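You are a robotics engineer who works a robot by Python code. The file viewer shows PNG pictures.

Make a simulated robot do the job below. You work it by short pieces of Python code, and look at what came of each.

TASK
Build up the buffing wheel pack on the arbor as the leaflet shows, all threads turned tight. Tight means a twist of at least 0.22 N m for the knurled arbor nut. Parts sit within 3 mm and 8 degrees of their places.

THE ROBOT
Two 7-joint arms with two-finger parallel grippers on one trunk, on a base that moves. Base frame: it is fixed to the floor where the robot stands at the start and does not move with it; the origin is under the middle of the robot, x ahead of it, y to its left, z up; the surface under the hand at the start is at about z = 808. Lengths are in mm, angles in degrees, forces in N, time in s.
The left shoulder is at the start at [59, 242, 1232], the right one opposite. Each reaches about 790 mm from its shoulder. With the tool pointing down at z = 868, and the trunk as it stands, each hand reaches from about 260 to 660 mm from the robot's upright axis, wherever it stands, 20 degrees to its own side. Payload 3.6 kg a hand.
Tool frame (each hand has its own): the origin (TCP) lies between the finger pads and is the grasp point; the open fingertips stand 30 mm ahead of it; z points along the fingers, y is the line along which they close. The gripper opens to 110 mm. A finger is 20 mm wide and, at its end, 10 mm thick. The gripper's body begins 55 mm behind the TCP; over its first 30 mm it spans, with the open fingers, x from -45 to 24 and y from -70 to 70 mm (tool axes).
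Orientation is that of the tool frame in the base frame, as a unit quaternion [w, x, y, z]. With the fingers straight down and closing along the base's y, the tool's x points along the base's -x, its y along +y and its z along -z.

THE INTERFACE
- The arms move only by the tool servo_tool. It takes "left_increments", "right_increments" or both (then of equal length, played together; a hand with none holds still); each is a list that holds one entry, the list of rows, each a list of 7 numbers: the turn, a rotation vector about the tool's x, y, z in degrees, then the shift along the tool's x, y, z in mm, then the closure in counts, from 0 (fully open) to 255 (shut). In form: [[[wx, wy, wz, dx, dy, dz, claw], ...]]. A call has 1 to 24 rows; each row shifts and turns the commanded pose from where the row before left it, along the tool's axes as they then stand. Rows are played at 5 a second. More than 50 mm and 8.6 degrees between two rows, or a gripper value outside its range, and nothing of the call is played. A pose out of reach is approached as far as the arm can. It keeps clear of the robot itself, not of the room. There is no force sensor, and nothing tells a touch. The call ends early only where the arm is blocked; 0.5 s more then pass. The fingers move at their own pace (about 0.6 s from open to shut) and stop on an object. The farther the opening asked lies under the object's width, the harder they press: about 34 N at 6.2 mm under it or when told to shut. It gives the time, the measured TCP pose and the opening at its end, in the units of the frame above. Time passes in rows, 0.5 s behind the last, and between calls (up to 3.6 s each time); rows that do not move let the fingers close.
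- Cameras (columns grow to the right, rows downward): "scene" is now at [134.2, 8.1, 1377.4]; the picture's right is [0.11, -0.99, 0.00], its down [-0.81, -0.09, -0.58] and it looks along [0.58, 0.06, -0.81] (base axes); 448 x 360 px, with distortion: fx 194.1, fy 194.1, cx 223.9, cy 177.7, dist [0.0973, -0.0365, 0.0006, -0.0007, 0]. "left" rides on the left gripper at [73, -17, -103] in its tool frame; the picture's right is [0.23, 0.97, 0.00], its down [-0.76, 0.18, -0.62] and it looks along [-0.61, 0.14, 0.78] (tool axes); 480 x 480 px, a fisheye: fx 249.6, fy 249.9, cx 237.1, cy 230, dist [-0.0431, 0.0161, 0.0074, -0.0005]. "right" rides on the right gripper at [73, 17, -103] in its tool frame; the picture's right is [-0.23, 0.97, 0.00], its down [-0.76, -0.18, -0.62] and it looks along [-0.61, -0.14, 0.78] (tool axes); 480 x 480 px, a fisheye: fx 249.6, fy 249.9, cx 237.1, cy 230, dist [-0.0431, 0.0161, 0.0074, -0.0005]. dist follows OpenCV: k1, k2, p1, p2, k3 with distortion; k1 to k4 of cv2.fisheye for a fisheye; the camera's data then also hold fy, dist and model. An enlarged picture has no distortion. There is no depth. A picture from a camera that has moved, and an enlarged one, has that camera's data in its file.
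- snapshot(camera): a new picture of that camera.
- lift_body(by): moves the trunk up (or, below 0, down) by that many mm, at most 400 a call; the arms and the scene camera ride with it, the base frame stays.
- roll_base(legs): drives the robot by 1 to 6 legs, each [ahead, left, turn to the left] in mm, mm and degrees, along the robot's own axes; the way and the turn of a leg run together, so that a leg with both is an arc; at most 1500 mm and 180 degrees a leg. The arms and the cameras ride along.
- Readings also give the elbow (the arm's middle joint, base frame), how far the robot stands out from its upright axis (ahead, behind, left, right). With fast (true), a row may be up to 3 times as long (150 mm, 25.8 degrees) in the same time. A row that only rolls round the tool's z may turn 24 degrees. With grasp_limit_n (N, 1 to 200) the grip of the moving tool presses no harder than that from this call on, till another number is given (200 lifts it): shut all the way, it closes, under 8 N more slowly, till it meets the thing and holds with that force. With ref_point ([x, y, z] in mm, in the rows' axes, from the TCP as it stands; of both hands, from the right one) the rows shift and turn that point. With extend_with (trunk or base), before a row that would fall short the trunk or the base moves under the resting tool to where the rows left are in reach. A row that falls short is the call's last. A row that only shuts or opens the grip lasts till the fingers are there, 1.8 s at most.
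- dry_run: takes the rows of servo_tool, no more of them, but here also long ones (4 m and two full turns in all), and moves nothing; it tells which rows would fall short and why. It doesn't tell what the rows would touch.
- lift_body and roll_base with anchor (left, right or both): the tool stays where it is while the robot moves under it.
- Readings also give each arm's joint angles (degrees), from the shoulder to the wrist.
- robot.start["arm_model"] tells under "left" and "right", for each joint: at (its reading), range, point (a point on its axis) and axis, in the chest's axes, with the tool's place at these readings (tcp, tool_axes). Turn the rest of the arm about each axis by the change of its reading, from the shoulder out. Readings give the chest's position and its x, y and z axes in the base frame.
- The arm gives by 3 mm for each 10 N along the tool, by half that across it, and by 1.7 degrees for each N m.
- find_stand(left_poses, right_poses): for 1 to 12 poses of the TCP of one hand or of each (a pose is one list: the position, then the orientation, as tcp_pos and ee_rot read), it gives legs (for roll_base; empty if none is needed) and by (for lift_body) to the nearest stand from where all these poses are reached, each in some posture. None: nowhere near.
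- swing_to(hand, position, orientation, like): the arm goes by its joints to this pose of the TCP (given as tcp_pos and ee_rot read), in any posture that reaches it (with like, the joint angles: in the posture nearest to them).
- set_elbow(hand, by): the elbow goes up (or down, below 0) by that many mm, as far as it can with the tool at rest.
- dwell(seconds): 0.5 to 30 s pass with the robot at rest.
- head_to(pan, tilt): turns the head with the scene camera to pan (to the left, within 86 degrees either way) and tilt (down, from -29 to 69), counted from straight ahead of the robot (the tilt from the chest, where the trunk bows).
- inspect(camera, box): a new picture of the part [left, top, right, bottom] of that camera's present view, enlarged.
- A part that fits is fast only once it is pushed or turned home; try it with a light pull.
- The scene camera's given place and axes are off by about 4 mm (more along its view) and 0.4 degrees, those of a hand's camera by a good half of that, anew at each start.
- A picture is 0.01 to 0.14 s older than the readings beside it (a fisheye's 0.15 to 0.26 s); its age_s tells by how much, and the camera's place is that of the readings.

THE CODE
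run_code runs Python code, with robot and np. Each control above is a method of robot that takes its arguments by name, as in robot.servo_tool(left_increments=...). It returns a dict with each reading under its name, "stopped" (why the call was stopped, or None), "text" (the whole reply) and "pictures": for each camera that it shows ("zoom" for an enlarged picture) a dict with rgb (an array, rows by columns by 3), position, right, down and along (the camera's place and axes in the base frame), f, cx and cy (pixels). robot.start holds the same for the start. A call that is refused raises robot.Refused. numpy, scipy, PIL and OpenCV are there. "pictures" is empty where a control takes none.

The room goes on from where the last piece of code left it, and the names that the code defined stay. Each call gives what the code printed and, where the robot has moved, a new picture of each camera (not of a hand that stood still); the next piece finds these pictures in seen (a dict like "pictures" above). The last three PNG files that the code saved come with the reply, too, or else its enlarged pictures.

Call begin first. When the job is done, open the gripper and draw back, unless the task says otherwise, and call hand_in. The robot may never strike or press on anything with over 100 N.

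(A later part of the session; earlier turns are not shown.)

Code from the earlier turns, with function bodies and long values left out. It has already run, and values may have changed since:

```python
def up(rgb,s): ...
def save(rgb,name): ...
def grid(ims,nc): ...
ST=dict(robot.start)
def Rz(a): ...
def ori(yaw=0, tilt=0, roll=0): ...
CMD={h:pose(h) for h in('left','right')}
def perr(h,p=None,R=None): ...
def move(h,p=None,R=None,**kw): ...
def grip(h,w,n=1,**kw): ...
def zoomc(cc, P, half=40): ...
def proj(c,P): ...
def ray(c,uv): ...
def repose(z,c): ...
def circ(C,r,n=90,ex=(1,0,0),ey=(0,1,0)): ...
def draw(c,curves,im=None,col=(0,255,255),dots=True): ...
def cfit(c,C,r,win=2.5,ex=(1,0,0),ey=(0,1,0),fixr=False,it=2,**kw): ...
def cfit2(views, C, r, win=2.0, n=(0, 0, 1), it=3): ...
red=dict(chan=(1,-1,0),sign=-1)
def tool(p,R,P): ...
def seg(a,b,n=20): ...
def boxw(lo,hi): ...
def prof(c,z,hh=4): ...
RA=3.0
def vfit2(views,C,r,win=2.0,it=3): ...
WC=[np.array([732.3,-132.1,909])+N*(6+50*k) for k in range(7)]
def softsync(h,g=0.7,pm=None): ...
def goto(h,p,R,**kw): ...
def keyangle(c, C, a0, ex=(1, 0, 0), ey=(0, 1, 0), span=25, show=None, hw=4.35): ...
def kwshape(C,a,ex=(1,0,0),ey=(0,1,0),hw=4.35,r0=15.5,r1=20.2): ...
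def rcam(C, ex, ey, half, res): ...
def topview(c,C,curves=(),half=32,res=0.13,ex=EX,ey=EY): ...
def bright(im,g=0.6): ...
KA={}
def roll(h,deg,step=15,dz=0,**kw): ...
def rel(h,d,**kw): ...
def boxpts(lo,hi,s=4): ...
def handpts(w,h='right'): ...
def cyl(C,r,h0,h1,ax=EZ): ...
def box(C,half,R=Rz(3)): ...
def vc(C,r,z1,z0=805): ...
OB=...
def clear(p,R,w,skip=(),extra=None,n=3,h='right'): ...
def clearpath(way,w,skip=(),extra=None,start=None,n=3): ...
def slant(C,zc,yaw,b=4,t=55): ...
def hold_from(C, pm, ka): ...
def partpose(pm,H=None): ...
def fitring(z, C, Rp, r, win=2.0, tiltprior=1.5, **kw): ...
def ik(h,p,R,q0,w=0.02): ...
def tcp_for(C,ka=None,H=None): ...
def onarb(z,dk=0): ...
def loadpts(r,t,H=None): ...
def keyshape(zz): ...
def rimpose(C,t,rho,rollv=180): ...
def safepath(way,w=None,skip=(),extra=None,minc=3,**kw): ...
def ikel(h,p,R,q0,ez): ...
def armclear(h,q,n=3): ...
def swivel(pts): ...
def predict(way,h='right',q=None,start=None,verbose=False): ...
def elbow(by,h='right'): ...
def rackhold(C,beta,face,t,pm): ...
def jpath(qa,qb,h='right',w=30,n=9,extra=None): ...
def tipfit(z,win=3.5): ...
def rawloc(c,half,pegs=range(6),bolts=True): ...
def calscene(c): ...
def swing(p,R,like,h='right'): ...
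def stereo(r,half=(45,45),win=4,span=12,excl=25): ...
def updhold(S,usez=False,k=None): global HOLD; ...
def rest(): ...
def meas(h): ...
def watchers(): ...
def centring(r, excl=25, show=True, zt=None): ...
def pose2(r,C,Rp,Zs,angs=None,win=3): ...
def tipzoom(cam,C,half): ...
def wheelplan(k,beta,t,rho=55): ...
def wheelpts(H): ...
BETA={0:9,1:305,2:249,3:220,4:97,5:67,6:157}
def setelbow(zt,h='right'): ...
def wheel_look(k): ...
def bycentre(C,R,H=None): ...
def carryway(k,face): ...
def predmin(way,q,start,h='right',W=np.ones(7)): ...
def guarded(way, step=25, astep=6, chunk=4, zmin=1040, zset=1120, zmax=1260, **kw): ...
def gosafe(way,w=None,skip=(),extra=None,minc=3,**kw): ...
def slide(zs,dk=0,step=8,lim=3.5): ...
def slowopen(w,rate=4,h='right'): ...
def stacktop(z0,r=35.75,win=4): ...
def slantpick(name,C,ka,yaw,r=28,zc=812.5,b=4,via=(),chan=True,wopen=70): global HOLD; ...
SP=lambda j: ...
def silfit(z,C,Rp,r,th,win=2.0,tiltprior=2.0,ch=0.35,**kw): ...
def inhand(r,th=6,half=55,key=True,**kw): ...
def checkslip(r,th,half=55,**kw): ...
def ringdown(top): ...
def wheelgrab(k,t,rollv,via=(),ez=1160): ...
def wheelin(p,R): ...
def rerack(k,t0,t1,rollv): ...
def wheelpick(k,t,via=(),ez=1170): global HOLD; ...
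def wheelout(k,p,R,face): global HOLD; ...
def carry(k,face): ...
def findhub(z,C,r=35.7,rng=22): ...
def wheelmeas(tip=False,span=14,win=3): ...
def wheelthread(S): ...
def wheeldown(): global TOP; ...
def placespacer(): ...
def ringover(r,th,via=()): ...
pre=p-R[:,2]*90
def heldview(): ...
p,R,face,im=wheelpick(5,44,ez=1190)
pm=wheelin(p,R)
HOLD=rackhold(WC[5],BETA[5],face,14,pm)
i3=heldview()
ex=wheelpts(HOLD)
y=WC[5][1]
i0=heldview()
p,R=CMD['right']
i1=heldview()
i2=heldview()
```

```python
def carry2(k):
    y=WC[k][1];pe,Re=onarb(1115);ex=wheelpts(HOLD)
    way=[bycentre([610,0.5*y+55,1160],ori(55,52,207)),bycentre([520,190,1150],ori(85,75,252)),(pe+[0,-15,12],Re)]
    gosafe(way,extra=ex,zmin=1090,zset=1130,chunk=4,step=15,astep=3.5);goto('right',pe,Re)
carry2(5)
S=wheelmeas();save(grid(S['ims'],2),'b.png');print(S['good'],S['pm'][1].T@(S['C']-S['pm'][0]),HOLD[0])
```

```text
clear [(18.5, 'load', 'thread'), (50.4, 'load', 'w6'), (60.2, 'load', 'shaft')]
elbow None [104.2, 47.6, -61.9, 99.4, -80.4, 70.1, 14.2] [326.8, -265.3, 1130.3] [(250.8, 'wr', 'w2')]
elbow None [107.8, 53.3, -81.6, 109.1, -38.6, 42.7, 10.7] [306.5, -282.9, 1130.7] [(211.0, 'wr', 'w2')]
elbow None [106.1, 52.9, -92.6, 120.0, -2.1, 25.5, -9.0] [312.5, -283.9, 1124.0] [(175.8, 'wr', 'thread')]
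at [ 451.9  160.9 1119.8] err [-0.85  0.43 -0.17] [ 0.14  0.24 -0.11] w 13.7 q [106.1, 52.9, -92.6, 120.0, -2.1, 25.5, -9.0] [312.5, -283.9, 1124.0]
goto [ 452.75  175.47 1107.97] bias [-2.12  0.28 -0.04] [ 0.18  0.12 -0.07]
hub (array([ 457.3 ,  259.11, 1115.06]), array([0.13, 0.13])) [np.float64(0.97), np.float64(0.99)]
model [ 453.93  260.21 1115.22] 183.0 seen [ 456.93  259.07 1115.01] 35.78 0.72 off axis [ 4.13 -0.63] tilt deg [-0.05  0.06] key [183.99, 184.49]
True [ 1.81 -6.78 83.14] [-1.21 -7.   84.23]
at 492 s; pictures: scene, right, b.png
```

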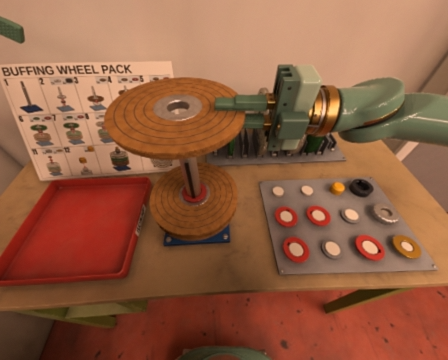

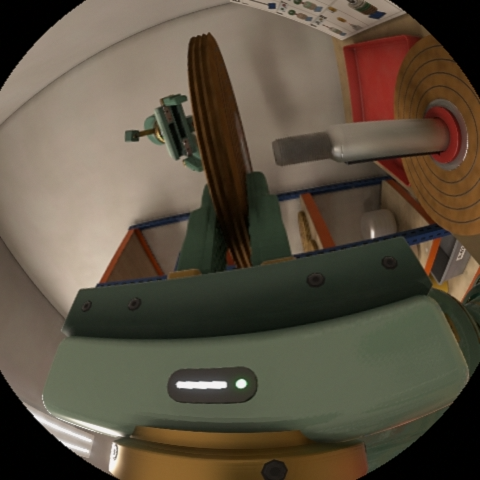

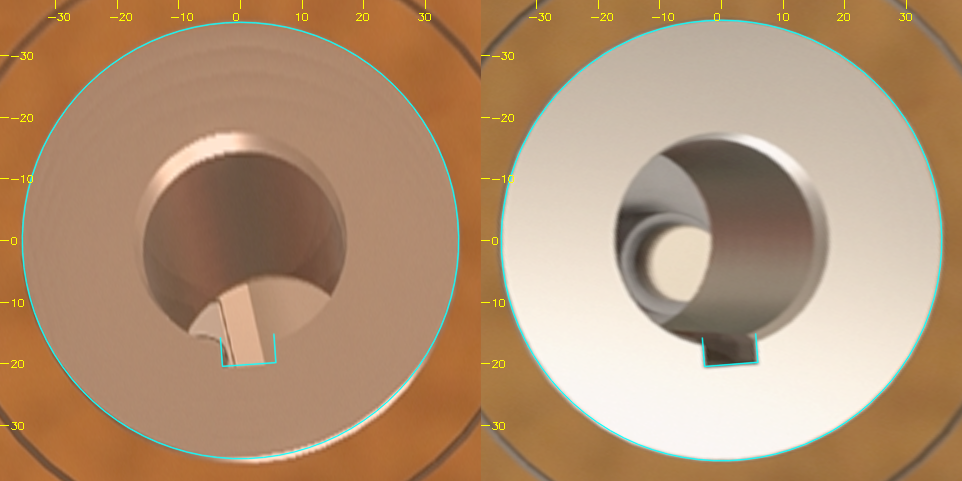

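```python
if wheelthread(S): save(wheeldown(),'b.png')
```

```text
clear [(29.5, 'load', 'thread'), (40.2, 'finger', 'thread'), (61.8, 'finger', 'shaft')]
at [ 447.6  176.3 1097.3] err [-0.34 -0.39  0.34] [-0.19 -0.24  0.17] w 13.7 q [102.0, 51.0, -91.8, 121.6, -2.0, 20.3, -10.5] [316.0, -273.4, 1108.1]
hub (array([ 452.72,  259.96, 1103.74]), array([0.26, 0.26])) [np.float64(0.97), np.float64(0.99)]
model [ 452.79  258.96 1104.08] 183.3 seen [ 452.5   260.18 1103.82] 35.79 0.66 off axis [-0.3   0.48] tilt deg [-0.5   0.34] key [181.55, 182.8]
hub (array([ 454.75,  259.36, 1076.38]), array([0.04, 0.04])) [np.float64(0.97), np.float64(0.99)]
model [ 454.    260.09 1077.75] 183.0 seen [ 454.38  259.27 1076.56] 35.79 0.82 off axis [ 1.58 -0.43] tilt deg [-0.06 -0.02] key [183.97, 184.22]
1060 [-0.07 -0.69  0.36] [-0.03  0.16  0.08] 13.7 1074.4
1045 [-0.07 -0.79  1.16] [-0.03  0.08 -0.  ] 13.7 1067.3
1038 [ 0.33 -1.59  0.26] [-0.02  0.25  0.16] 13.7 1058.1
1034 [-0.47 -0.89  0.86] [-0.03  0.08 -0.  ] 13.7 1056.7
1030 [-0.17 -0.29 -1.54] [-0.03  0.08 -0.  ] 13.7 1053.9
1026 [-0.97 -0.49  0.16] [-0.02  0.25  0.16] 13.7 1051.2
1020 [-1.27 -0.49  1.26] [-0.03  0.08  0.16] 13.7 1049.6
release at 940.0 [(2.4, 'finger', 'stack'), (25.7, 'finger', 'sp'), (36.5, 'finger', 'shaft')]
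995.0 [-0.37 -0.69  1.26] [-0.03  0.08  0.16] 13.7 1029.9
970.0 [-0.87 -1.19  1.76] [0.13 0.08 0.16] 13.7 1024.8
940.0 [-0.27  0.71  0.36] [0.14 0.16 0.24] 13.7 1001.6
width 21.2
clear [(1.8, 'finger', 'stack'), (36.3, 'finger', 'sp'), (43.7, 'finger', 'a_fl')]
at [448.5 154.3 931.1] err [ 1.42 -0.54 -1.83] [-0.19 -0.08 -0.16] w 20.9 q [74.5, 50.6, -89.0, 112.0, -7.3, 30.7, -35.9] [292.2, -275.0, 1006.7]
width 31.2
clear [(2.8, 'finger', 'stack'), (46.5, 'body', 'r0'), (48.8, 'body', 'r3')]
at [445.5 116.  932.9] err [-0.22 -1.87 -0.01] [-0.19  0.09 -0.16] w 31.0 q [74.2, 56.5, -88.6, 112.3, -9.3, 37.2, -37.2] [272.3, -294.4, 1015.4]
clear [(19.8, 'finger', 'stack'), (56.5, 'body', 'r0'), (58.3, 'body', 'r3')]
at [445.3  97.9 994.4] err [ 0.24 -1.98  1.5 ] [-0.19  0.09 -0.16] w 31.0 q [82.5, 62.3, -88.2, 118.1, -10.2, 37.1, -27.7] [260.8, -312.0, 1051.4]
stack top [452.66 259.48 923.08] 35.75 0.67
at 512 s; pictures: scene, right, a.png, b.png
```

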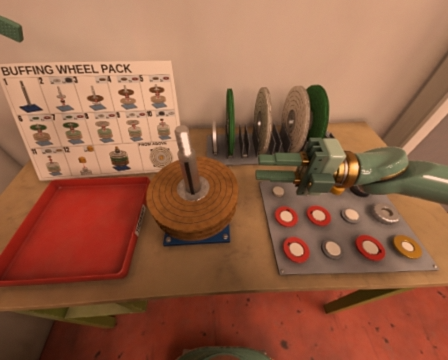

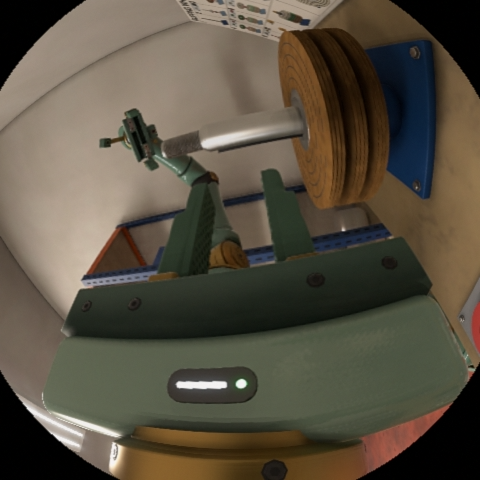

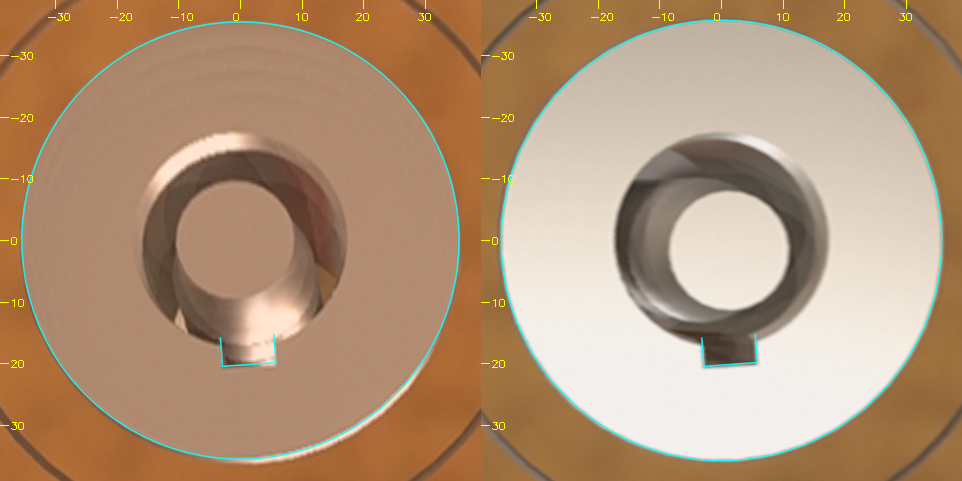

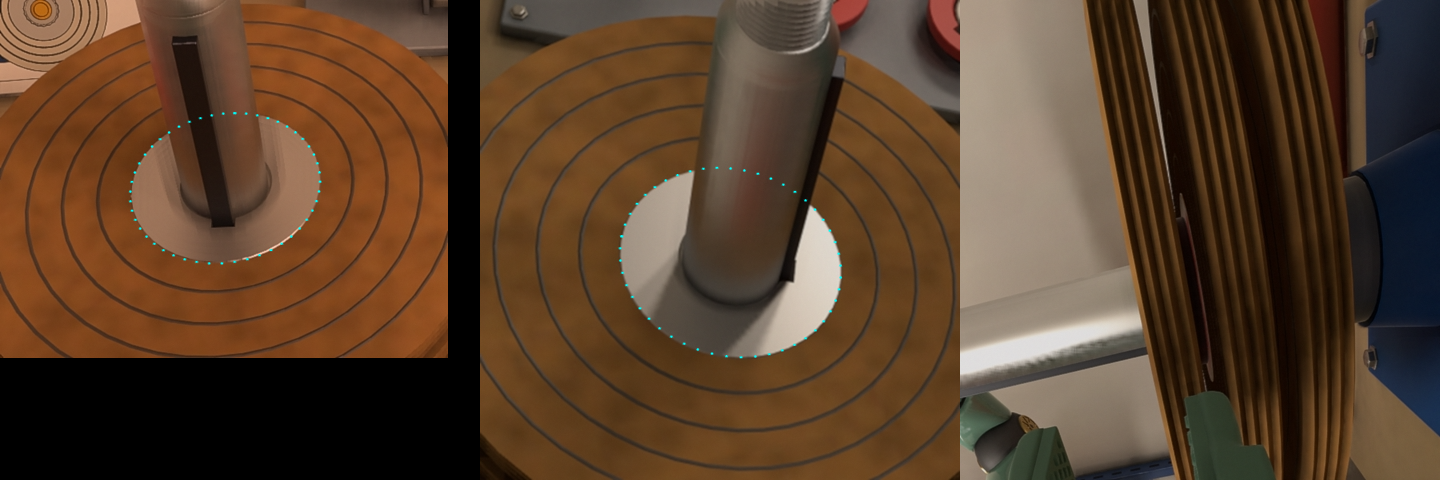

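```python
def prerot(j,y0,target=173,via=()):
    C=SP(j);d=(target-KA[j]+180)%360-180;R=ori(y0,0,180)
    if abs(ST['right_width']-72)>3: grip('right',72)
    gosafe(list(via)+[(np.r_[C[:2],905],R),(np.r_[C[:2],866],R)],zmin=1040,zset=1120)
    c,pm=meas('right');softsync('right',pm=pm);z=zoomc(c,C,52);C2,R2,tl,q=silfit(z,C,np.eye(3),28,6,tiltprior=0.2,win=3,**red);print('ring',C2,round(q,2))
    if np.linalg.norm(C2-C)>3: raise RuntimeError('ring')
    P=np.r_[(C2[:2]+C[:2])/2,843.2];print(clear(P,R,72))
    move('right',P,R,step=8);grip('right',0)
    if abs(ST['right_width']-55.3)>2: raise RuntimeError('grip')
    rel('right',[0,0,1.5],check=False,quiet=True);roll('right',-d,step=10);print(perr('right'),ST['right_joint angles'],ST['right_elbow'])
    grip('right',72);softsync('right');move('right',np.r_[C[:2],885],None,step=15,quiet=True)
    c,pm=meas('right');z=zoomc(c,C,50);C2,R2,tl,q=silfit(z,C,np.eye(3),28,6,tiltprior=0.2,win=3,**red);KA[j]=keyangle(z,C2,target,span=12);print('key now',KA[j],C2)
    move('right',np.r_[C[:2],915],None,quiet=True)
    return topview(z,C2,[kwshape(C2,KA[j])],half=32,res=0.16)
ims=[prerot(0,100,via=[([440,50,1000],ori(95,50,200)),([440,32,960],ori(100,10,180))])]
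ims.append(prerot(1,-40));save(grid(ims,2),'a.png')
```

```text
right width 72.2
clear [(15.8, 'finger', 'r0'), (16.0, 'finger', 'r3'), (27.7, 'finger', 'peg')]
at [439.   29.8 866.6] err [ 0.49 -2.11  0.6 ] [ 0.09 -0.07 -0.02] w 72.2 q [118.5, 37.9, -119.8, 119.4, -110.8, 78.9, -44.4] [356.0, -222.5, 1170.3]
ring [439.32  32.48 822.82] 0.98
[(4.9, 'finger', 'plate'), (7.4, 'finger', 'r0'), (8.2, 'finger', 'table')]
right at [439.1  30.9 841.9] err [ 0.19 -1.3  -1.3 ] [ 0.1  -0.24 -0.02] w 72.2
right width 54.5
(array([-0.21, -0.5 ,  0.2 ]), array([ 0.12,  0.2 , -0.35])) [99.9, 41.9, -100.6, 118.6, -127.0, 95.9, 112.2] [352.3, -236.2, 1087.2]
right width 72.8
key now 172.25 [439.25  32.64 821.84]
clear [(16.0, 'finger', 'r1'), (24.0, 'finger', 'r0'), (27.7, 'finger', 'plate')]
at [443.8 -50.7 864.7] err [ 1.24 -0.92 -1.3 ] [-0.25 -0.03 -0.13] w 72.8 q [107.4, 55.9, -105.5, 121.2, -122.3, 94.2, 77.1] [297.6, -294.1, 1111.0]
ring [442.76 -50.15 821.73] 0.97
[(4.9, 'finger', 'plate'), (8.0, 'finger', 'r1'), (8.2, 'finger', 'table')]
right at [441.5 -49.7 844.2] err [-1.16  0.26  1.  ] [-0.15 -0.07  0.01] w 72.8
right width 54.5
(array([-0.66,  1.76, -0.8 ]), array([-0.2 , -0.12,  0.25])) [113.4, 52.4, -118.6, 119.8, -118.1, 82.3, -20.6] [308.3, -285.1, 1137.7]
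right width 71.7
key now 173.5 [441.82 -49.95 821.85]
at 542 s; pictures: scene, right, a.png
```

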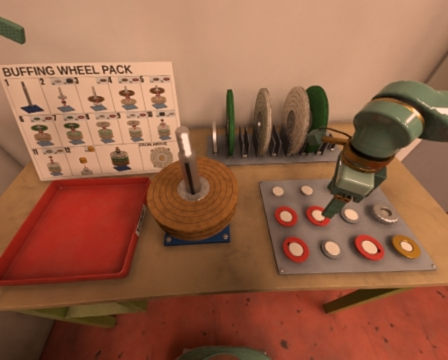

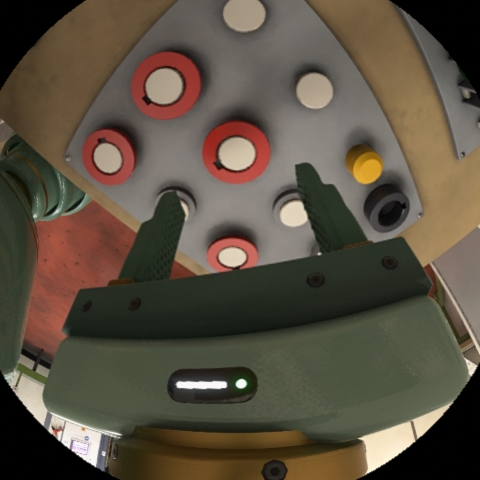

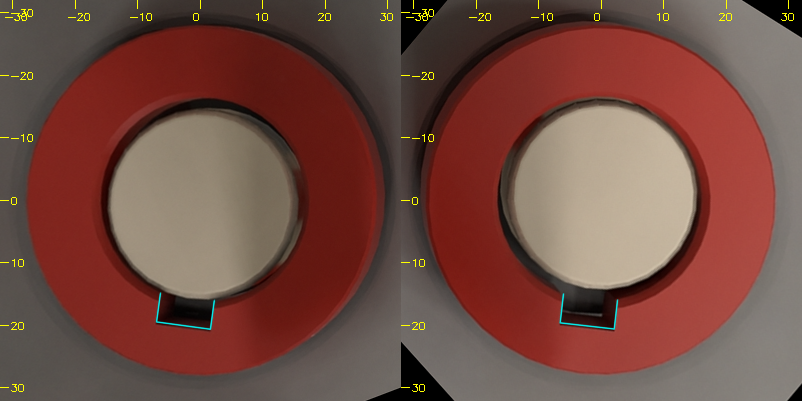

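```python
ims=[prerot(5,70),prerot(3,-40)];save(grid(ims,2),'b.png')
im=slantpick('r3',SP(3),KA[3],88,via=[([370,15,930],ori(85,25,180))]);save(im,'a.png')
```

```text
clear [(15.7, 'finger', 'r5'), (22.7, 'finger', 'r2'), (27.7, 'finger', 'plate')]
at [ 363.2 -136.6  866.9] err [-0.75 -0.84  0.9 ] [-0.09 -0.07 -0.11] w 71.7 q [122.6, 78.5, -124.4, 135.1, -125.1, 91.8, -40.9] [183.5, -352.7, 1127.1]
ring [ 363.42 -136.23  822.54] 0.96
[(4.9, 'finger', 'plate'), (8.0, 'finger', 'r5'), (8.2, 'finger', 'table')]
right at [ 363.6 -136.8  844.6] err [-0.09 -0.81  1.4 ] [-0.09 -0.07 -0.11] w 71.7
right width 54.6
(array([ 0.41, -0.71,  0.2 ]), array([-0.11, -0.23, -0.24])) [108.6, 79.0, -113.5, 134.3, -129.2, 91.3, 28.2] [182.9, -352.8, 1107.5]
right width 72.4
key now 173.5 [ 364.19 -136.34  822.38]
clear [(15.9, 'finger', 'r3'), (27.4, 'finger', 'r0'), (27.7, 'finger', 'plate')]
at [356.7  27.7 865.7] err [ 1.02 -0.08 -0.3 ] [-0.    0.    0.12] w 72.4 q [103.5, 46.3, -102.7, 137.5, -128.6, 97.7, 101.9] [336.1, -259.1, 1102.6]
ring [355.88  28.57 822.12] 0.99
[(4.9, 'finger', 'plate'), (7.5, 'finger', 'r3'), (8.2, 'finger', 'table')]
right at [355.3  27.4 843.9] err [-0.48 -0.77  0.7 ] [-0.    0.    0.12] w 72.4
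right width 54.6
(array([0.22, 0.33, 1.2 ]), array([-0.07,  0.09, -0.11])) [118.2, 40.0, -122.9, 136.6, -120.6, 77.9, -5.4] [351.0, -231.9, 1157.3]
right width 72.4
key now 172.0 [355.44  28.95 822.09]
right width 69.7
clear [(15.8, 'finger', 'r3'), (17.2, 'finger', 'r0'), (28.2, 'finger', 'plate')]
at [355.3  14.5 861.2] err [ 0.09  0.2  -1.65] [ 0.3   0.01 -0.07] w 69.7 q [97.4, 77.5, -114.6, 132.4, -71.8, 35.1, -72.5] [191.1, -350.5, 1089.5]
ring [355.26  28.98 822.17] 27.9 0.88 key 171.25
[(4.2, 'finger', 'plate'), (6.7, 'finger', 'r3'), (7.5, 'finger', 'table')]
right at [355.   15.9 839. ] err [0.21 0.39 0.15] [-0.17  0.13 -0.1 ] w 69.7
right width 54.7
inhand shift [-0.05  0.14 -0.94] tilt [-1.21  0.76] normal deg [-0.99 -0.96] q 0.94 key 0.25
hold [-6.14 -0.06 21.41]
at 578 s; pictures: scene, right, b.png, a.png
```

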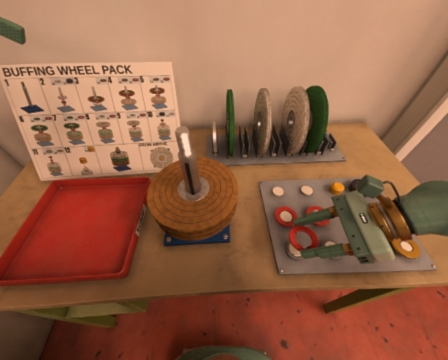

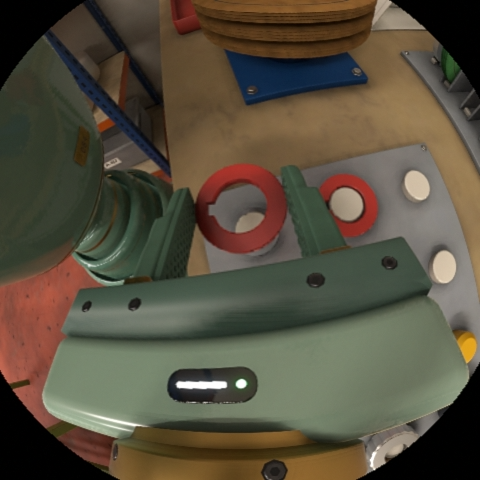

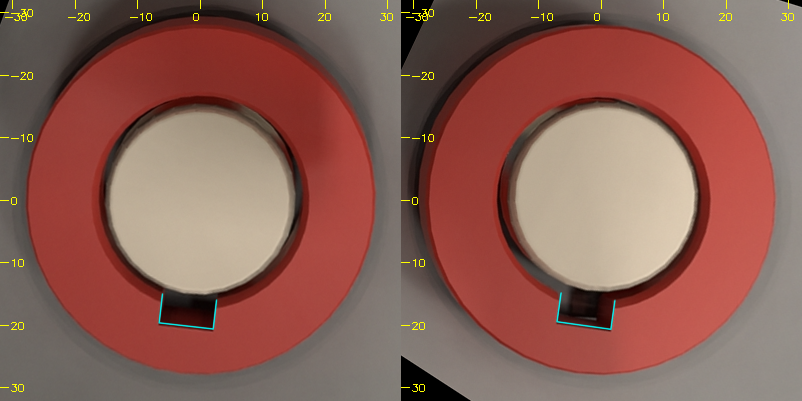

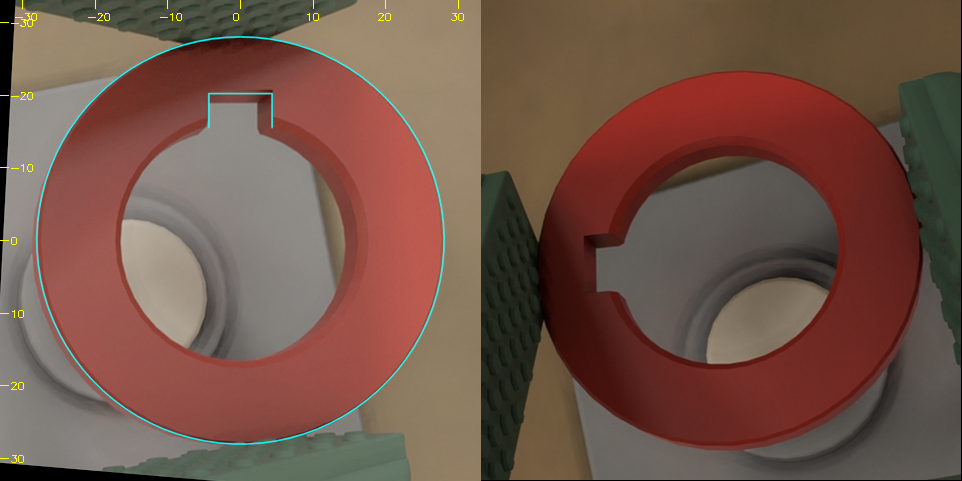

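```python
placespacer()
p,R,im=wheelgrab(6,24,180,via=[([530,130,1080],ori(70,40,180)),([620,150,1090],ori(15,28,180))],ez=1180);save(up(im,1.3),'c.png')
```

```text
clear [(16.5, 'load', 'thread'), (20.5, 'finger', 'thread'), (59.5, 'finger', 'r3')]
at [ 454.8  247.6 1118.8] err [-0.49  0.46  0.58] [0.03 0.05 0.19] w 54.7 q [125.6, 26.6, -95.4, 99.9, -54.4, 55.7, -52.8] [366.8, -166.0, 1220.2]
goto [ 455.29  247.14 1112.22] bias [0.51 0.34 0.62] [0.03 0.08 0.09]
tip [ 451.41  259.77 1078.  ] 1.0 part [ 452.58  258.6  1077.94] off [ 1.16 -1.17]
1050 [-0.99  0.66  0.48] [ 0.   -0.07  0.04] 54.7 1200.2
1036 [-0.79  0.26  2.28] [-0.01  0.08  0.11] 54.7 1194.2
1030 [-0.39 -0.84  1.08] [0.03 0.05 0.19] 54.7 1192.2
1026 [-2.29 -0.14  0.18] [ 0.11 -0.02  0.15] 54.7 1187.7
1022 [-1.59  0.46 -0.82] [ 0.11 -0.02  0.15] 54.7 1189.2
1017 [-0.59 -0.44  1.18] [ 0.11 -0.02  0.15] 54.7 1183.7
1010 [-1.99 -0.74  1.48] [ 0.11 -0.1  -0.06] 54.7 1180.7
release at 934.4022696083146 [(0.8, 'finger', 'stack'), (14.9, 'finger', 'key'), (18.7, 'finger', 'shaft')]
985.0 [-1.69 -0.14  1.78] [ 0.11 -0.02  0.15] 54.7 1170.3
955.0 [-0.69  0.36  1.38] [ 0.11 -0.1  -0.06] 54.7 1155.9
940.4 [-1.19 -0.14  1.08] [ 0.01 -0.14 -0.17] 54.7 1147.2
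934.4 [-0.59  0.36 -0.22] [ 0.01 -0.14 -0.17] 54.7 1142.8
right width 69.7
clear [(8.5, 'finger', 'stack'), (15.7, 'finger', 'key'), (17.7, 'finger', 'shaft')]
at [ 467.8  172.3 1028.6] err [ 0.1  -1.94  0.84] [ 0.02 -0.05  0.02] w 69.7 q [117.8, 39.0, -101.2, 107.2, -56.3, 53.0, -63.6] [351.3, -225.9, 1169.8]
right width 32.4
clear [(19.3, 'finger', 'w6'), (46.6, 'finger', 'shaft'), (50.6, 'finger', 'thread')]
at [ 656.2  167.7 1044.2] err [-0.38 -2.65  0.91] [ 0.19 -0.01 -0.03] w 32.4 q [136.1, 0.1, -129.2, 65.3, -80.0, 69.3, 32.0] [369.0, -29.8, 1271.9]
elbow None [114.7, 7.8, -89.9, 65.5, -129.8, 99.3, 25.1] [404.3, -65.4, 1180.1] [(127.9, 'wr', 'leaflet')]
goto [ 656.58  170.35 1043.29] bias [-1.28 -2.19  1.27] [ 0.17 -0.06  0.09]
at 612 s; pictures: scene, right, a.png, b.png, c.png
```

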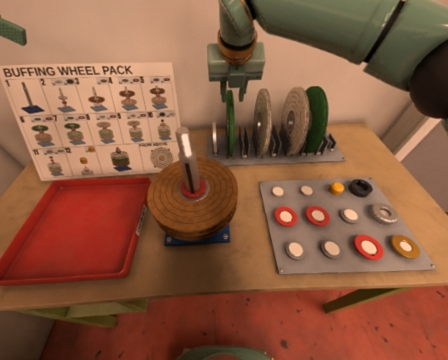

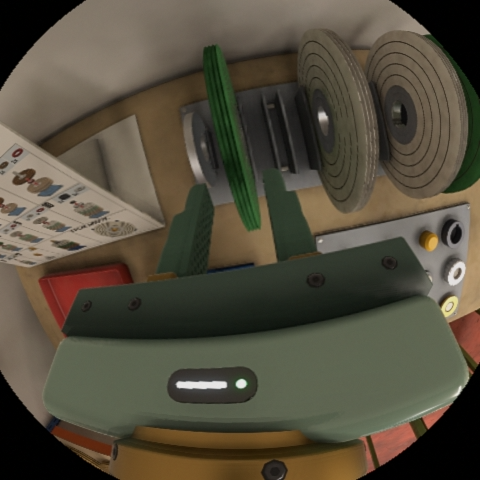

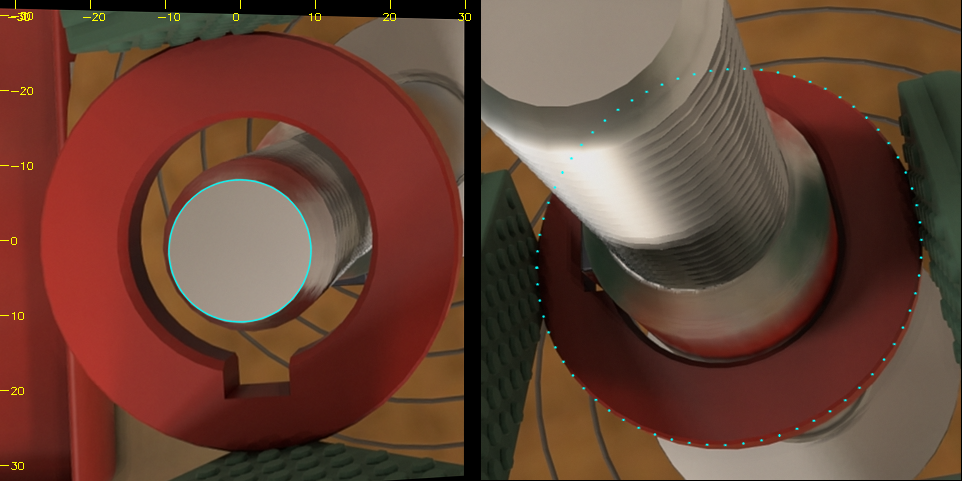

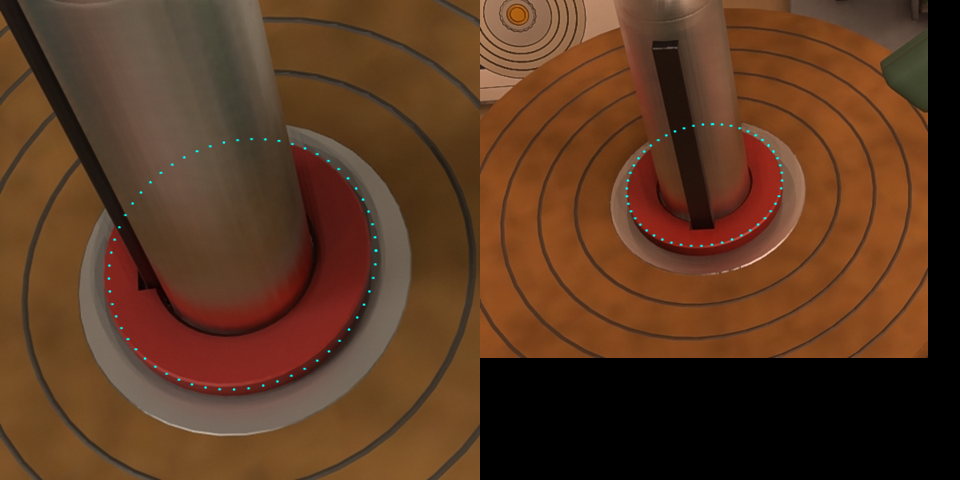

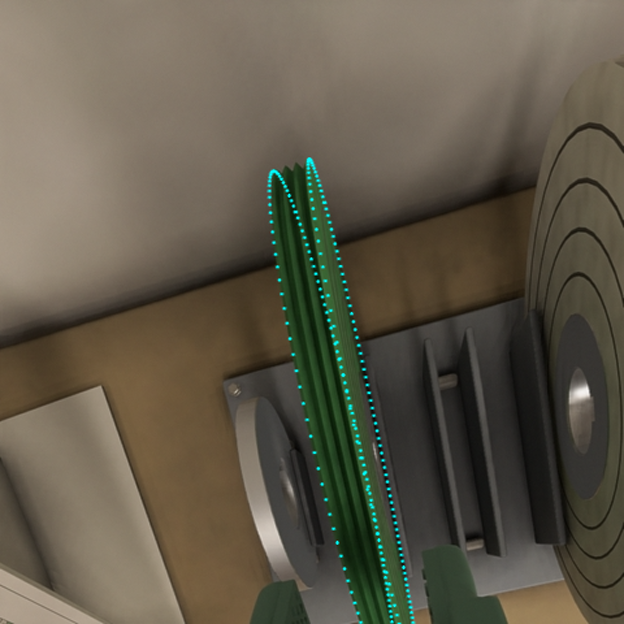

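```python
setelbow(1215);softsync('right')
pm=wheelin(p,R);rerack(6,24,48,180)
p,R,im=wheelgrab(6,24,180,ez=1215);pm=wheelin(p,R);rerack(6,24,48,180);print(BETA)
p,R,face,im2=wheelpick(6,27,ez=1200);save(grid([im,im2],2),'a.png')
```

```text
elbow None [123.3, 6.2, -103.8, 64.9, -112.9, 89.1, 29.6] [394.5, -57.5, 1213.4] [(126.1, 'wr', 'leaflet')]
clear [(9.1, 'finger', 'w6'), (40.0, 'body', 'w6'), (49.4, 'body', 'w4')]
at [682.5 171.8 987.1] err [0.74 0.13 0.45] [ 0.19 -0.01 -0.03] w 32.4 q [116.0, 3.6, -104.6, 58.1, -114.4, 83.4, 29.2] [408.0, -41.6, 1174.2]
right width 13.9
(array([ 117.,   13., -111.,   90., -148.,   75.,   69.]), 1175, 1175)
clear [(52.4, 'body', 'w4'), (63.5, 'finger', 'f1'), (70.1, 'finger', 'w4')]
at [681.3 172.1 989.4] err [-0.46  0.43 -1.25] [ 0.19 -0.12 -0.03] w 13.9 q [116.3, 3.7, -104.6, 58.4, -114.4, 83.5, 29.4] [403.3, -42.3, 1177.1]
clear [(48.2, 'wrist', 'thread'), (51.6, 'body', 'w4'), (55.6, 'finger', 'f1')]
at [652.5 169.9 969.8] err [-0.7  -0.27 -0.08] [-0.02 -0.05 -0.13] w 13.9 q [117.2, 12.5, -111.2, 90.2, -147.5, 75.0, 69.3] [403.9, -90.4, 1176.8]
right at [654.2 170.7 966.1] err [1.   0.53 0.22] [-0.02 -0.16 -0.13] w 13.9
width 31.8
clear [(8.7, 'finger', 'w6'), (46.6, 'wrist', 'thread'), (47.4, 'body', 'thread')]
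at [ 603.4  167.8 1011.2] err [-0.82  0.19  1.16] [-0.08 -0.16 -0.28] w 31.8 q [124.2, 15.6, -109.6, 102.5, -146.5, 82.8, 71.1] [386.6, -105.8, 1209.6]
clear [(19.2, 'finger', 'w6'), (56.8, 'body', 'thread'), (57.6, 'wrist', 'thread')]
at [ 656.5  170.  1042.6] err [-0.08 -0.35 -0.69] [ 0.06 -0.12  0.06] w 31.8 q [123.1, 6.4, -103.6, 65.2, -113.1, 88.8, 29.9] [393.8, -58.1, 1216.2]
goto [ 656.58  170.35 1043.29] bias [ 0.13 -0.08 -0.06] [-0.01 -0.25  0.08]
clear [(8.9, 'finger', 'w6'), (40.0, 'body', 'w6'), (49.4, 'body', 'w4')]
at [680.7 171.9 986. ] err [-1.06  0.23 -0.65] [-0.07  0.46  0.03] w 31.8 q [116.0, 3.5, -104.8, 57.8, -114.1, 83.6, 28.7] [404.2, -41.6, 1174.8]
right width 13.4
(array([ 117.,   13., -111.,   90., -148.,   75.,   69.]), 1176, 1176)
clear [(52.4, 'body', 'w4'), (63.5, 'finger', 'f1'), (70.1, 'finger', 'w4')]
at [681.2 170.7 989.2] err [-0.56 -0.97 -1.45] [-0.05  0.57 -0.08] w 13.9 q [116.4, 3.5, -104.7, 57.6, -113.9, 84.0, 28.2] [402.9, -41.9, 1176.6]
clear [(48.2, 'wrist', 'thread'), (51.6, 'body', 'w4'), (55.6, 'finger', 'f1')]
at [654.6 170.3 970.9] err [1.4  0.13 1.02] [ 0.18  0.21 -0.03] w 13.9 q [118.4, 12.3, -112.4, 90.1, -145.8, 73.6, 70.2] [400.8, -90.1, 1181.1]
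right at [652.9 168.5 965.1] err [-0.3  -1.67 -0.78] [ 0.18  0.21 -0.03] w 13.9
width 31.8
clear [(8.0, 'finger', 'w6'), (46.9, 'wrist', 'thread'), (47.4, 'body', 'thread')]
at [ 604.3  168.  1009.9] err [ 0.08  0.39 -0.14] [ 0.08 -0.16 -0.08] w 31.8 q [125.3, 15.3, -110.8, 102.6, -145.4, 81.4, 72.4] [388.1, -109.0, 1217.5]
{0: 43, 1: 305, 2: 249, 3: 220, 4: 97, 5: 48, 6: 205}
psi 91.1 face 1
clear [(19.2, 'finger', 'w6'), (57.0, 'body', 'thread'), (58.3, 'wrist', 'thread')]
at [ 649.1  170.5 1041.1] err [-0.54  0.51  1.12] [ 0.25  0.05 -0.11] w 31.8 q [124.3, 8.6, -104.8, 71.8, -114.7, 85.7, 36.4] [391.3, -69.4, 1215.8]
elbow None [119.7, 9.3, -99.1, 71.5, -122.0, 90.1, 34.5] [396.2, -74.6, 1204.6] [(122.4, 'wr', 'leaflet')]
goto [ 649.64  169.99 1039.98] bias [-0.2   0.38  0.41] [ 0.16 -0.07 -0.14]
at 645 s; pictures: scene, right, a.png
```

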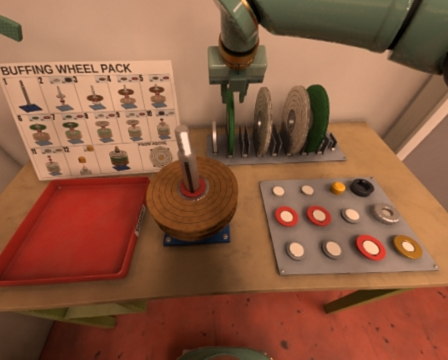

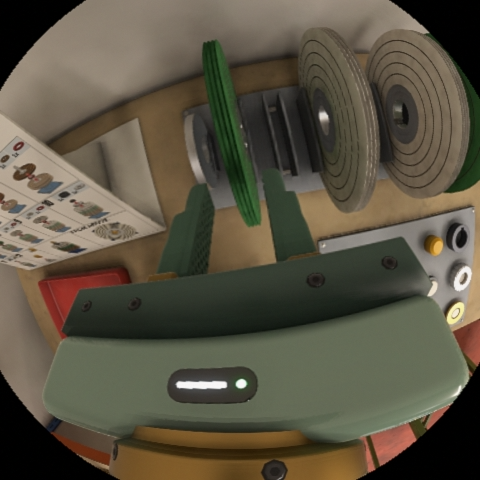

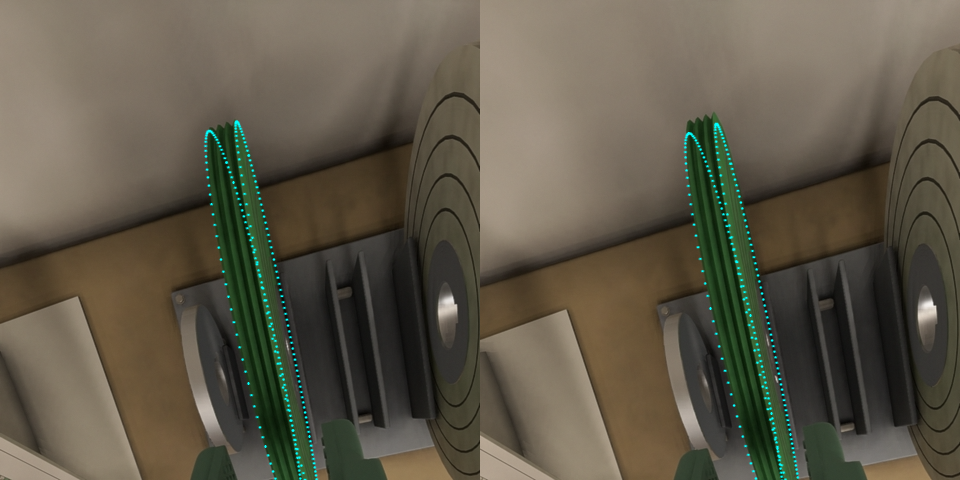

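```python
def extract(k,face):
    ex=wheelpts(HOLD);y=WC[k][1]
    gosafe([bycentre([645,y-3,1140],ori(RA,45,180 if face==1 else 0))],extra=ex,zmin=1100,zset=1180,step=20,astep=4)
    if face==-1:
        p,R=CMD['right'];cl=clearpath([(p,R@Rz(90)),(p,R@Rz(180))],14,extra=ex);print(cl)
        if cl[0][0]<15: raise RuntimeError('close')
        roll('right',180,step=6);print(ST['right_joint angles'],ST['right_elbow'])
wheelout(6,p,R,face);extract(6,face);carry2(6)
S=wheelmeas();save(grid(S['ims'],2),'b.png');print(S['good'],S['pm'][1].T@(S['C']-S['pm'][0]),HOLD[0])
```

```text
clear [(8.7, 'finger', 'w6'), (40.0, 'body', 'w6'), (49.4, 'body', 'w4')]
at [678.1 171.1 985.2] err [ 0.35 -0.36  0.46] [-0.2   0.15  0.26] w 31.8 q [113.9, 6.2, -100.3, 63.7, -123.1, 84.8, 32.7] [407.7, -56.8, 1163.3]
right width 14.0
clear [(57.2, 'body', 'w4'), (68.1, 'finger', 'f1'), (70.0, 'finger', 'w4')]
at [ 677.1  172.  1003.8] err [-0.65  0.54 -0.94] [-0.3   0.03  0.23] w 14.0 q [115.8, 5.9, -99.9, 63.2, -122.2, 86.4, 31.3] [406.1, -55.9, 1174.2]
clear [(70.7, 'finger', 'w4'), (71.4, 'body', 'leaflet'), (73.6, 'body', 'w4')]
at [ 677.8  173.  1060.1] err [0.05 1.54 0.36] [-0.3  -0.08  0.23] w 14.0 q [121.2, 4.4, -98.9, 58.8, -118.9, 91.2, 25.1] [396.8, -47.1, 1201.4]
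clear [(26.4, 'load', 's6'), (37.9, 'load', 'f1'), (39.8, 'load', 'wall')]
at [ 583.5  160.6 1199.6] err [-1.03  0.3  -1.1 ] [ 0.22 -0.02  0.07] w 14.0 q [139.5, 16.9, -95.0, 90.7, -126.7, 96.5, 43.2] [345.8, -111.8, 1291.9]
clear [(17.5, 'load', 'thread'), (59.1, 'load', 'shaft'), (63.3, 'finger', 'thread')]
elbow None [107.8, 53.4, -81.7, 108.7, -38.6, 44.0, 9.8] [305.0, -285.0, 1132.7] [(210.2, 'wr', 'w2')]
elbow None [108.6, 52.9, -92.6, 116.0, -9.7, 32.6, -6.3] [310.6, -282.3, 1130.3] [(189.9, 'wr', 'thread')]
at [ 454.6  156.2 1119.3] err [-0.21 -2.5  -0.98] [0.02 0.21 0.28] w 14.0 q [105.2, 52.5, -90.7, 117.6, -7.3, 31.0, -6.9] [311.7, -280.7, 1120.0]
goto [ 454.81  173.7  1108.28] bias [-1.24 -0.72 -0.58] [ 0.03 -0.03  0.37]
hub (array([ 457.45,  261.56, 1114.25]), array([0.36, 0.36])) [np.float64(0.97), np.float64(0.99)]
model [ 453.97  259.45 1115.85] 182.9 seen [ 457.28  261.64 1114.25] 35.87 0.68 off axis [4.48 1.94] tilt deg [-0.34  0.29] key [182.95, 183.45]
True [ 3.5  -5.38 88.12] [ 0.15 -7.   86.  ]
at 669 s; pictures: scene, right, b.png
```

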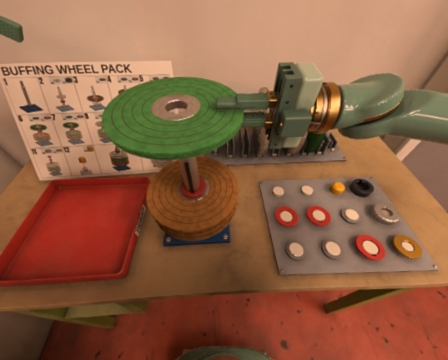

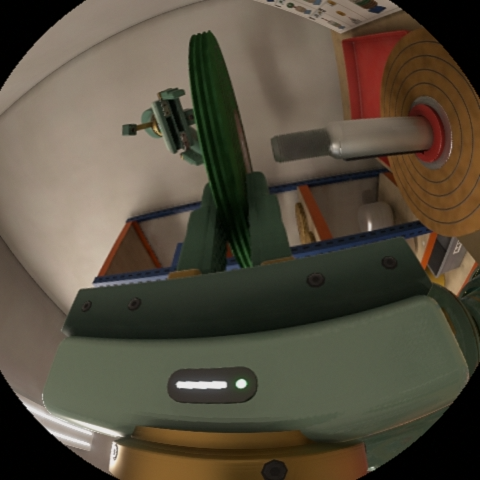

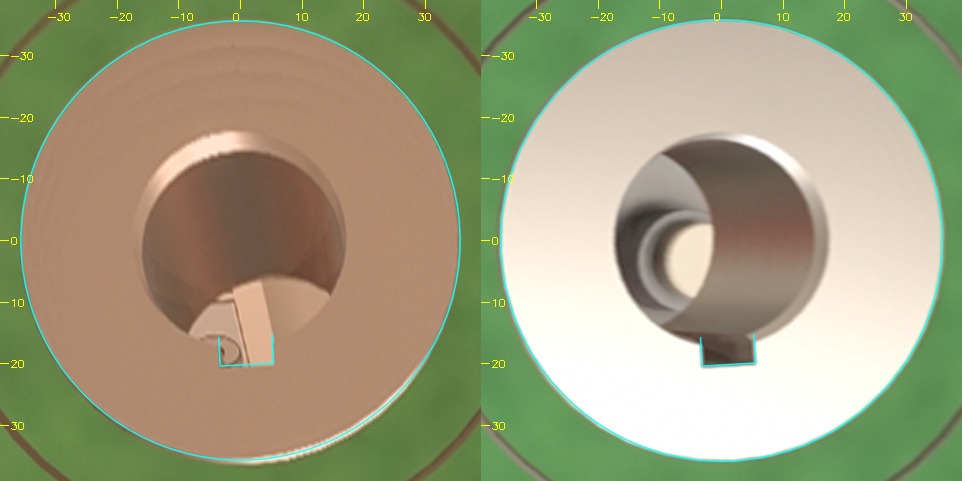

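```python
if wheelthread(S):
    save(wheeldown(),'b.png')
    im=slantpick('r0',SP(0),KA[0],85,via=[([445,50,1000],ori(88,62,205))]);save(im,'c.png')
```

```text
clear [(29.5, 'load', 'thread'), (44.9, 'finger', 'thread'), (64.1, 'load', 'leaflet')]
at [ 450.   171.4 1096.9] err [-1.12 -0.11 -0.38] [-0.14  0.04  0.05] w 13.7 q [101.1, 50.7, -90.3, 118.7, -7.2, 26.9, -8.6] [316.9, -276.8, 1101.6]
hub (array([ 453.32,  260.08, 1102.32]), array([0.38, 0.38])) [np.float64(0.97), np.float64(0.99)]
model [ 452.34  259.85 1103.13] 183.2 seen [ 453.26  260.28 1102.29] 35.91 0.68 off axis [0.46 0.58] tilt deg [-0.07  0.36] key [181.41, 183.41]
Traceback (most recent call last):
  File "code108", line 2, in <module>
    if wheelthread(S):
       ~~~~~~~~~~~^^^
  File "code93", line 6, in wheelthread
    if not S['good'] or np.linalg.norm(S['C']-S['Cm'])>3.5: raise RuntimeError('measure 2')
                                                            ^^^^^^^^^^^^^^^^^^^^^^^^^^^^^^^
RuntimeError: measure 2
at 670 s; pictures: scene, right, 1590_zoom.png, 1591_zoom.png
```

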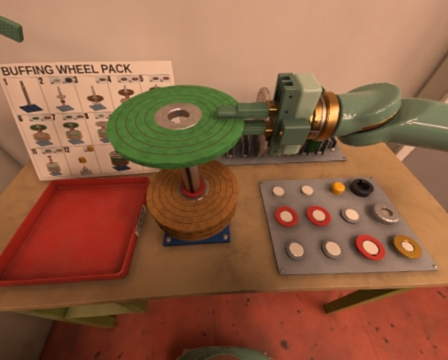

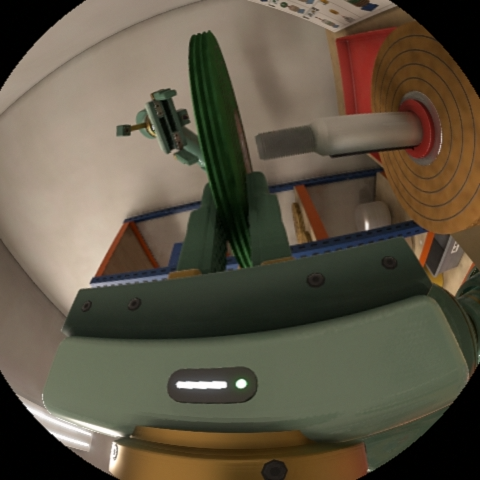

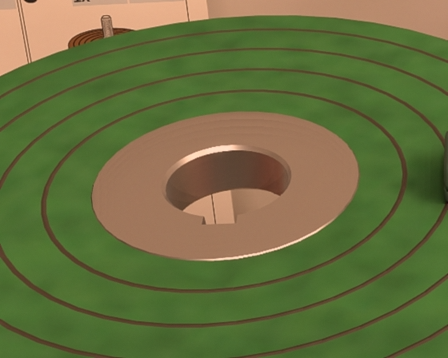

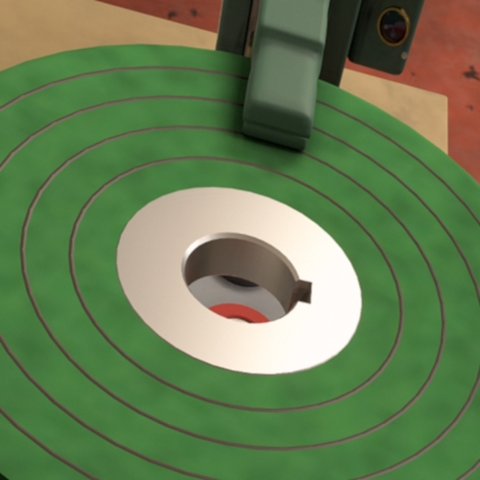

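```python
_wm=wheelmeas
def wheelmeas(**kw):
    S=_wm(**kw);ks=S['k']
    S['good']=abs(S['r']-35.7)<0.5 and abs(ks[0]-ks[1])<3.2 and abs(S['C'][2]-S['Cm'][2])<3.5
    S['k']=[ks[1]+0.25*np.clip(ks[0]-ks[1],-1,1)];return S
S=wheelmeas(span=6)
if wheelthread(S):
    save(wheeldown(),'b.png')
    im=slantpick('r0',SP(0),KA[0],85,via=[([445,50,1000],ori(88,62,205))]);save(im,'c.png')
```

```text
hub (array([ 453.32,  260.08, 1102.32]), array([0.38, 0.38])) [np.float64(0.97), np.float64(0.99)]
model [ 452.34  259.85 1103.13] 183.2 seen [ 453.27  260.3  1102.29] 35.92 0.66 off axis [0.47 0.6 ] tilt deg [-0.05  0.34] key [181.41, 183.41]
clear [(29.5, 'load', 'thread'), (45.7, 'finger', 'thread'), (64.1, 'load', 'leaflet')]
at [ 450.5  171.2 1097.2] err [ 0.31  0.14 -0.08] [-0.14  0.04  0.05] w 13.7 q [101.2, 50.9, -90.3, 118.7, -7.2, 27.0, -8.5] [319.4, -272.2, 1103.1]
hub (array([ 453.11,  258.94, 1103.  ]), array([0.52, 0.52])) [np.float64(0.97), np.float64(0.99)]
model [ 453.56  260.23 1103.67] 183.1 seen [ 452.96  259.4  1103.21] 35.9 0.68 off axis [ 0.16 -0.3 ] tilt deg [-0.08  0.34] key [183.14, 183.39]
hub (array([ 453.18,  259.47, 1076.63]), array([0.03, 0.03])) [np.float64(0.97), np.float64(0.99)]
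model [ 451.92  259.31 1077.65] 182.9 seen [ 453.32  259.33 1076.62] 35.82 0.84 off axis [ 0.52 -0.37] tilt deg [-0.46  0.1 ] key [182.11, 182.36]
1060 [-0.76  0.45  0.61] [-0.15  0.2  -0.  ] 13.7 1074.2
1045 [ 0.54 -0.45  1.31] [-0.15  0.2  -0.  ] 13.7 1066.0
1038 [ 0.14 -0.05  2.11] [-0.15  0.12 -0.08] 13.7 1060.7
1034 [ 1.64 -1.15  0.31] [-0.15  0.2  -0.  ] 13.7 1058.6
1030 [-0.06 -0.35 -0.09] [-0.15  0.2  -0.  ] 13.7 1056.8
1026 [ 1.44 -0.15 -0.49] [-0.31  0.04 -0.  ] 13.7 1051.3
1020 [-0.16 -0.15 -0.69] [-0.15  0.04 -0.  ] 13.7 1049.5
release at 960.0 [(2.7, 'finger', 'stack'), (30.0, 'finger', 'sp'), (40.7, 'finger', 'shaft')]
995.0 [ 1.24 -0.95 -0.99] [-0.15  0.12  0.08] 13.7 1033.0
960.0 [ 0.44 -1.35  0.61] [0.01 0.12 0.08] 13.7 1013.5
width 21.3
clear [(2.1, 'finger', 'stack'), (38.5, 'finger', 'sp'), (49.3, 'finger', 'shaft')]
at [451.6 156.2 953. ] err [ 1.17  1.62 -0.34] [0.01 0.12 0.08] w 21.0 q [78.9, 50.0, -89.6, 111.1, -11.2, 35.2, -30.9] [301.7, -272.9, 1016.7]
width 30.6
clear [(3.4, 'finger', 'stack'), (56.3, 'finger', 'sp'), (66.6, 'finger', 'a_fl')]
at [449.9 118.  952.7] err [-1.52  0.41 -0.76] [ 0.18 -0.12  0.16] w 30.5 q [78.5, 55.6, -88.9, 110.8, -13.3, 42.2, -32.7] [282.5, -293.6, 1030.2]
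clear [(20.4, 'finger', 'stack'), (77.2, 'body', 'r0'), (80.6, 'cam', 'w2')]
at [ 450.5   99.1 1014.1] err [-1.41 -0.5   0.58] [-0.06 -0.12 -0.  ] w 30.5 q [86.3, 60.5, -87.8, 115.2, -14.0, 42.8, -23.7] [272.3, -310.3, 1059.4]
stack top [452.35 259.65 942.92] 35.69 0.54
right width 69.7
clear [(15.8, 'finger', 'r0'), (25.2, 'finger', 'r3'), (28.2, 'finger', 'plate')]
at [436.5  18.4 861.3] err [-0.84 -0.07 -1.55] [0.24 0.34 0.21] w 69.7 q [90.1, 68.5, -100.3, 118.4, -68.1, 41.0, -73.6] [236.4, -334.2, 1068.9]
ring [439.58  31.16 822.17] 27.95 0.92 key 171.75
[(4.2, 'finger', 'plate'), (5.7, 'finger', 'r0'), (7.5, 'finger', 'table')]
right at [438.8  16.6 840. ] err [ 0.39 -1.13  1.15] [-0.14 -0.08 -0.36] w 69.7
right width 54.7
inhand shift [ 0.07  1.02 -0.16] tilt [-1.37 -0.15] normal deg [-0.05 -1.29] q 0.91 key 1.25
hold [-4.27 -0.02 23.38]
at 702 s; pictures: scene, right, a.png, b.png, c.png
```

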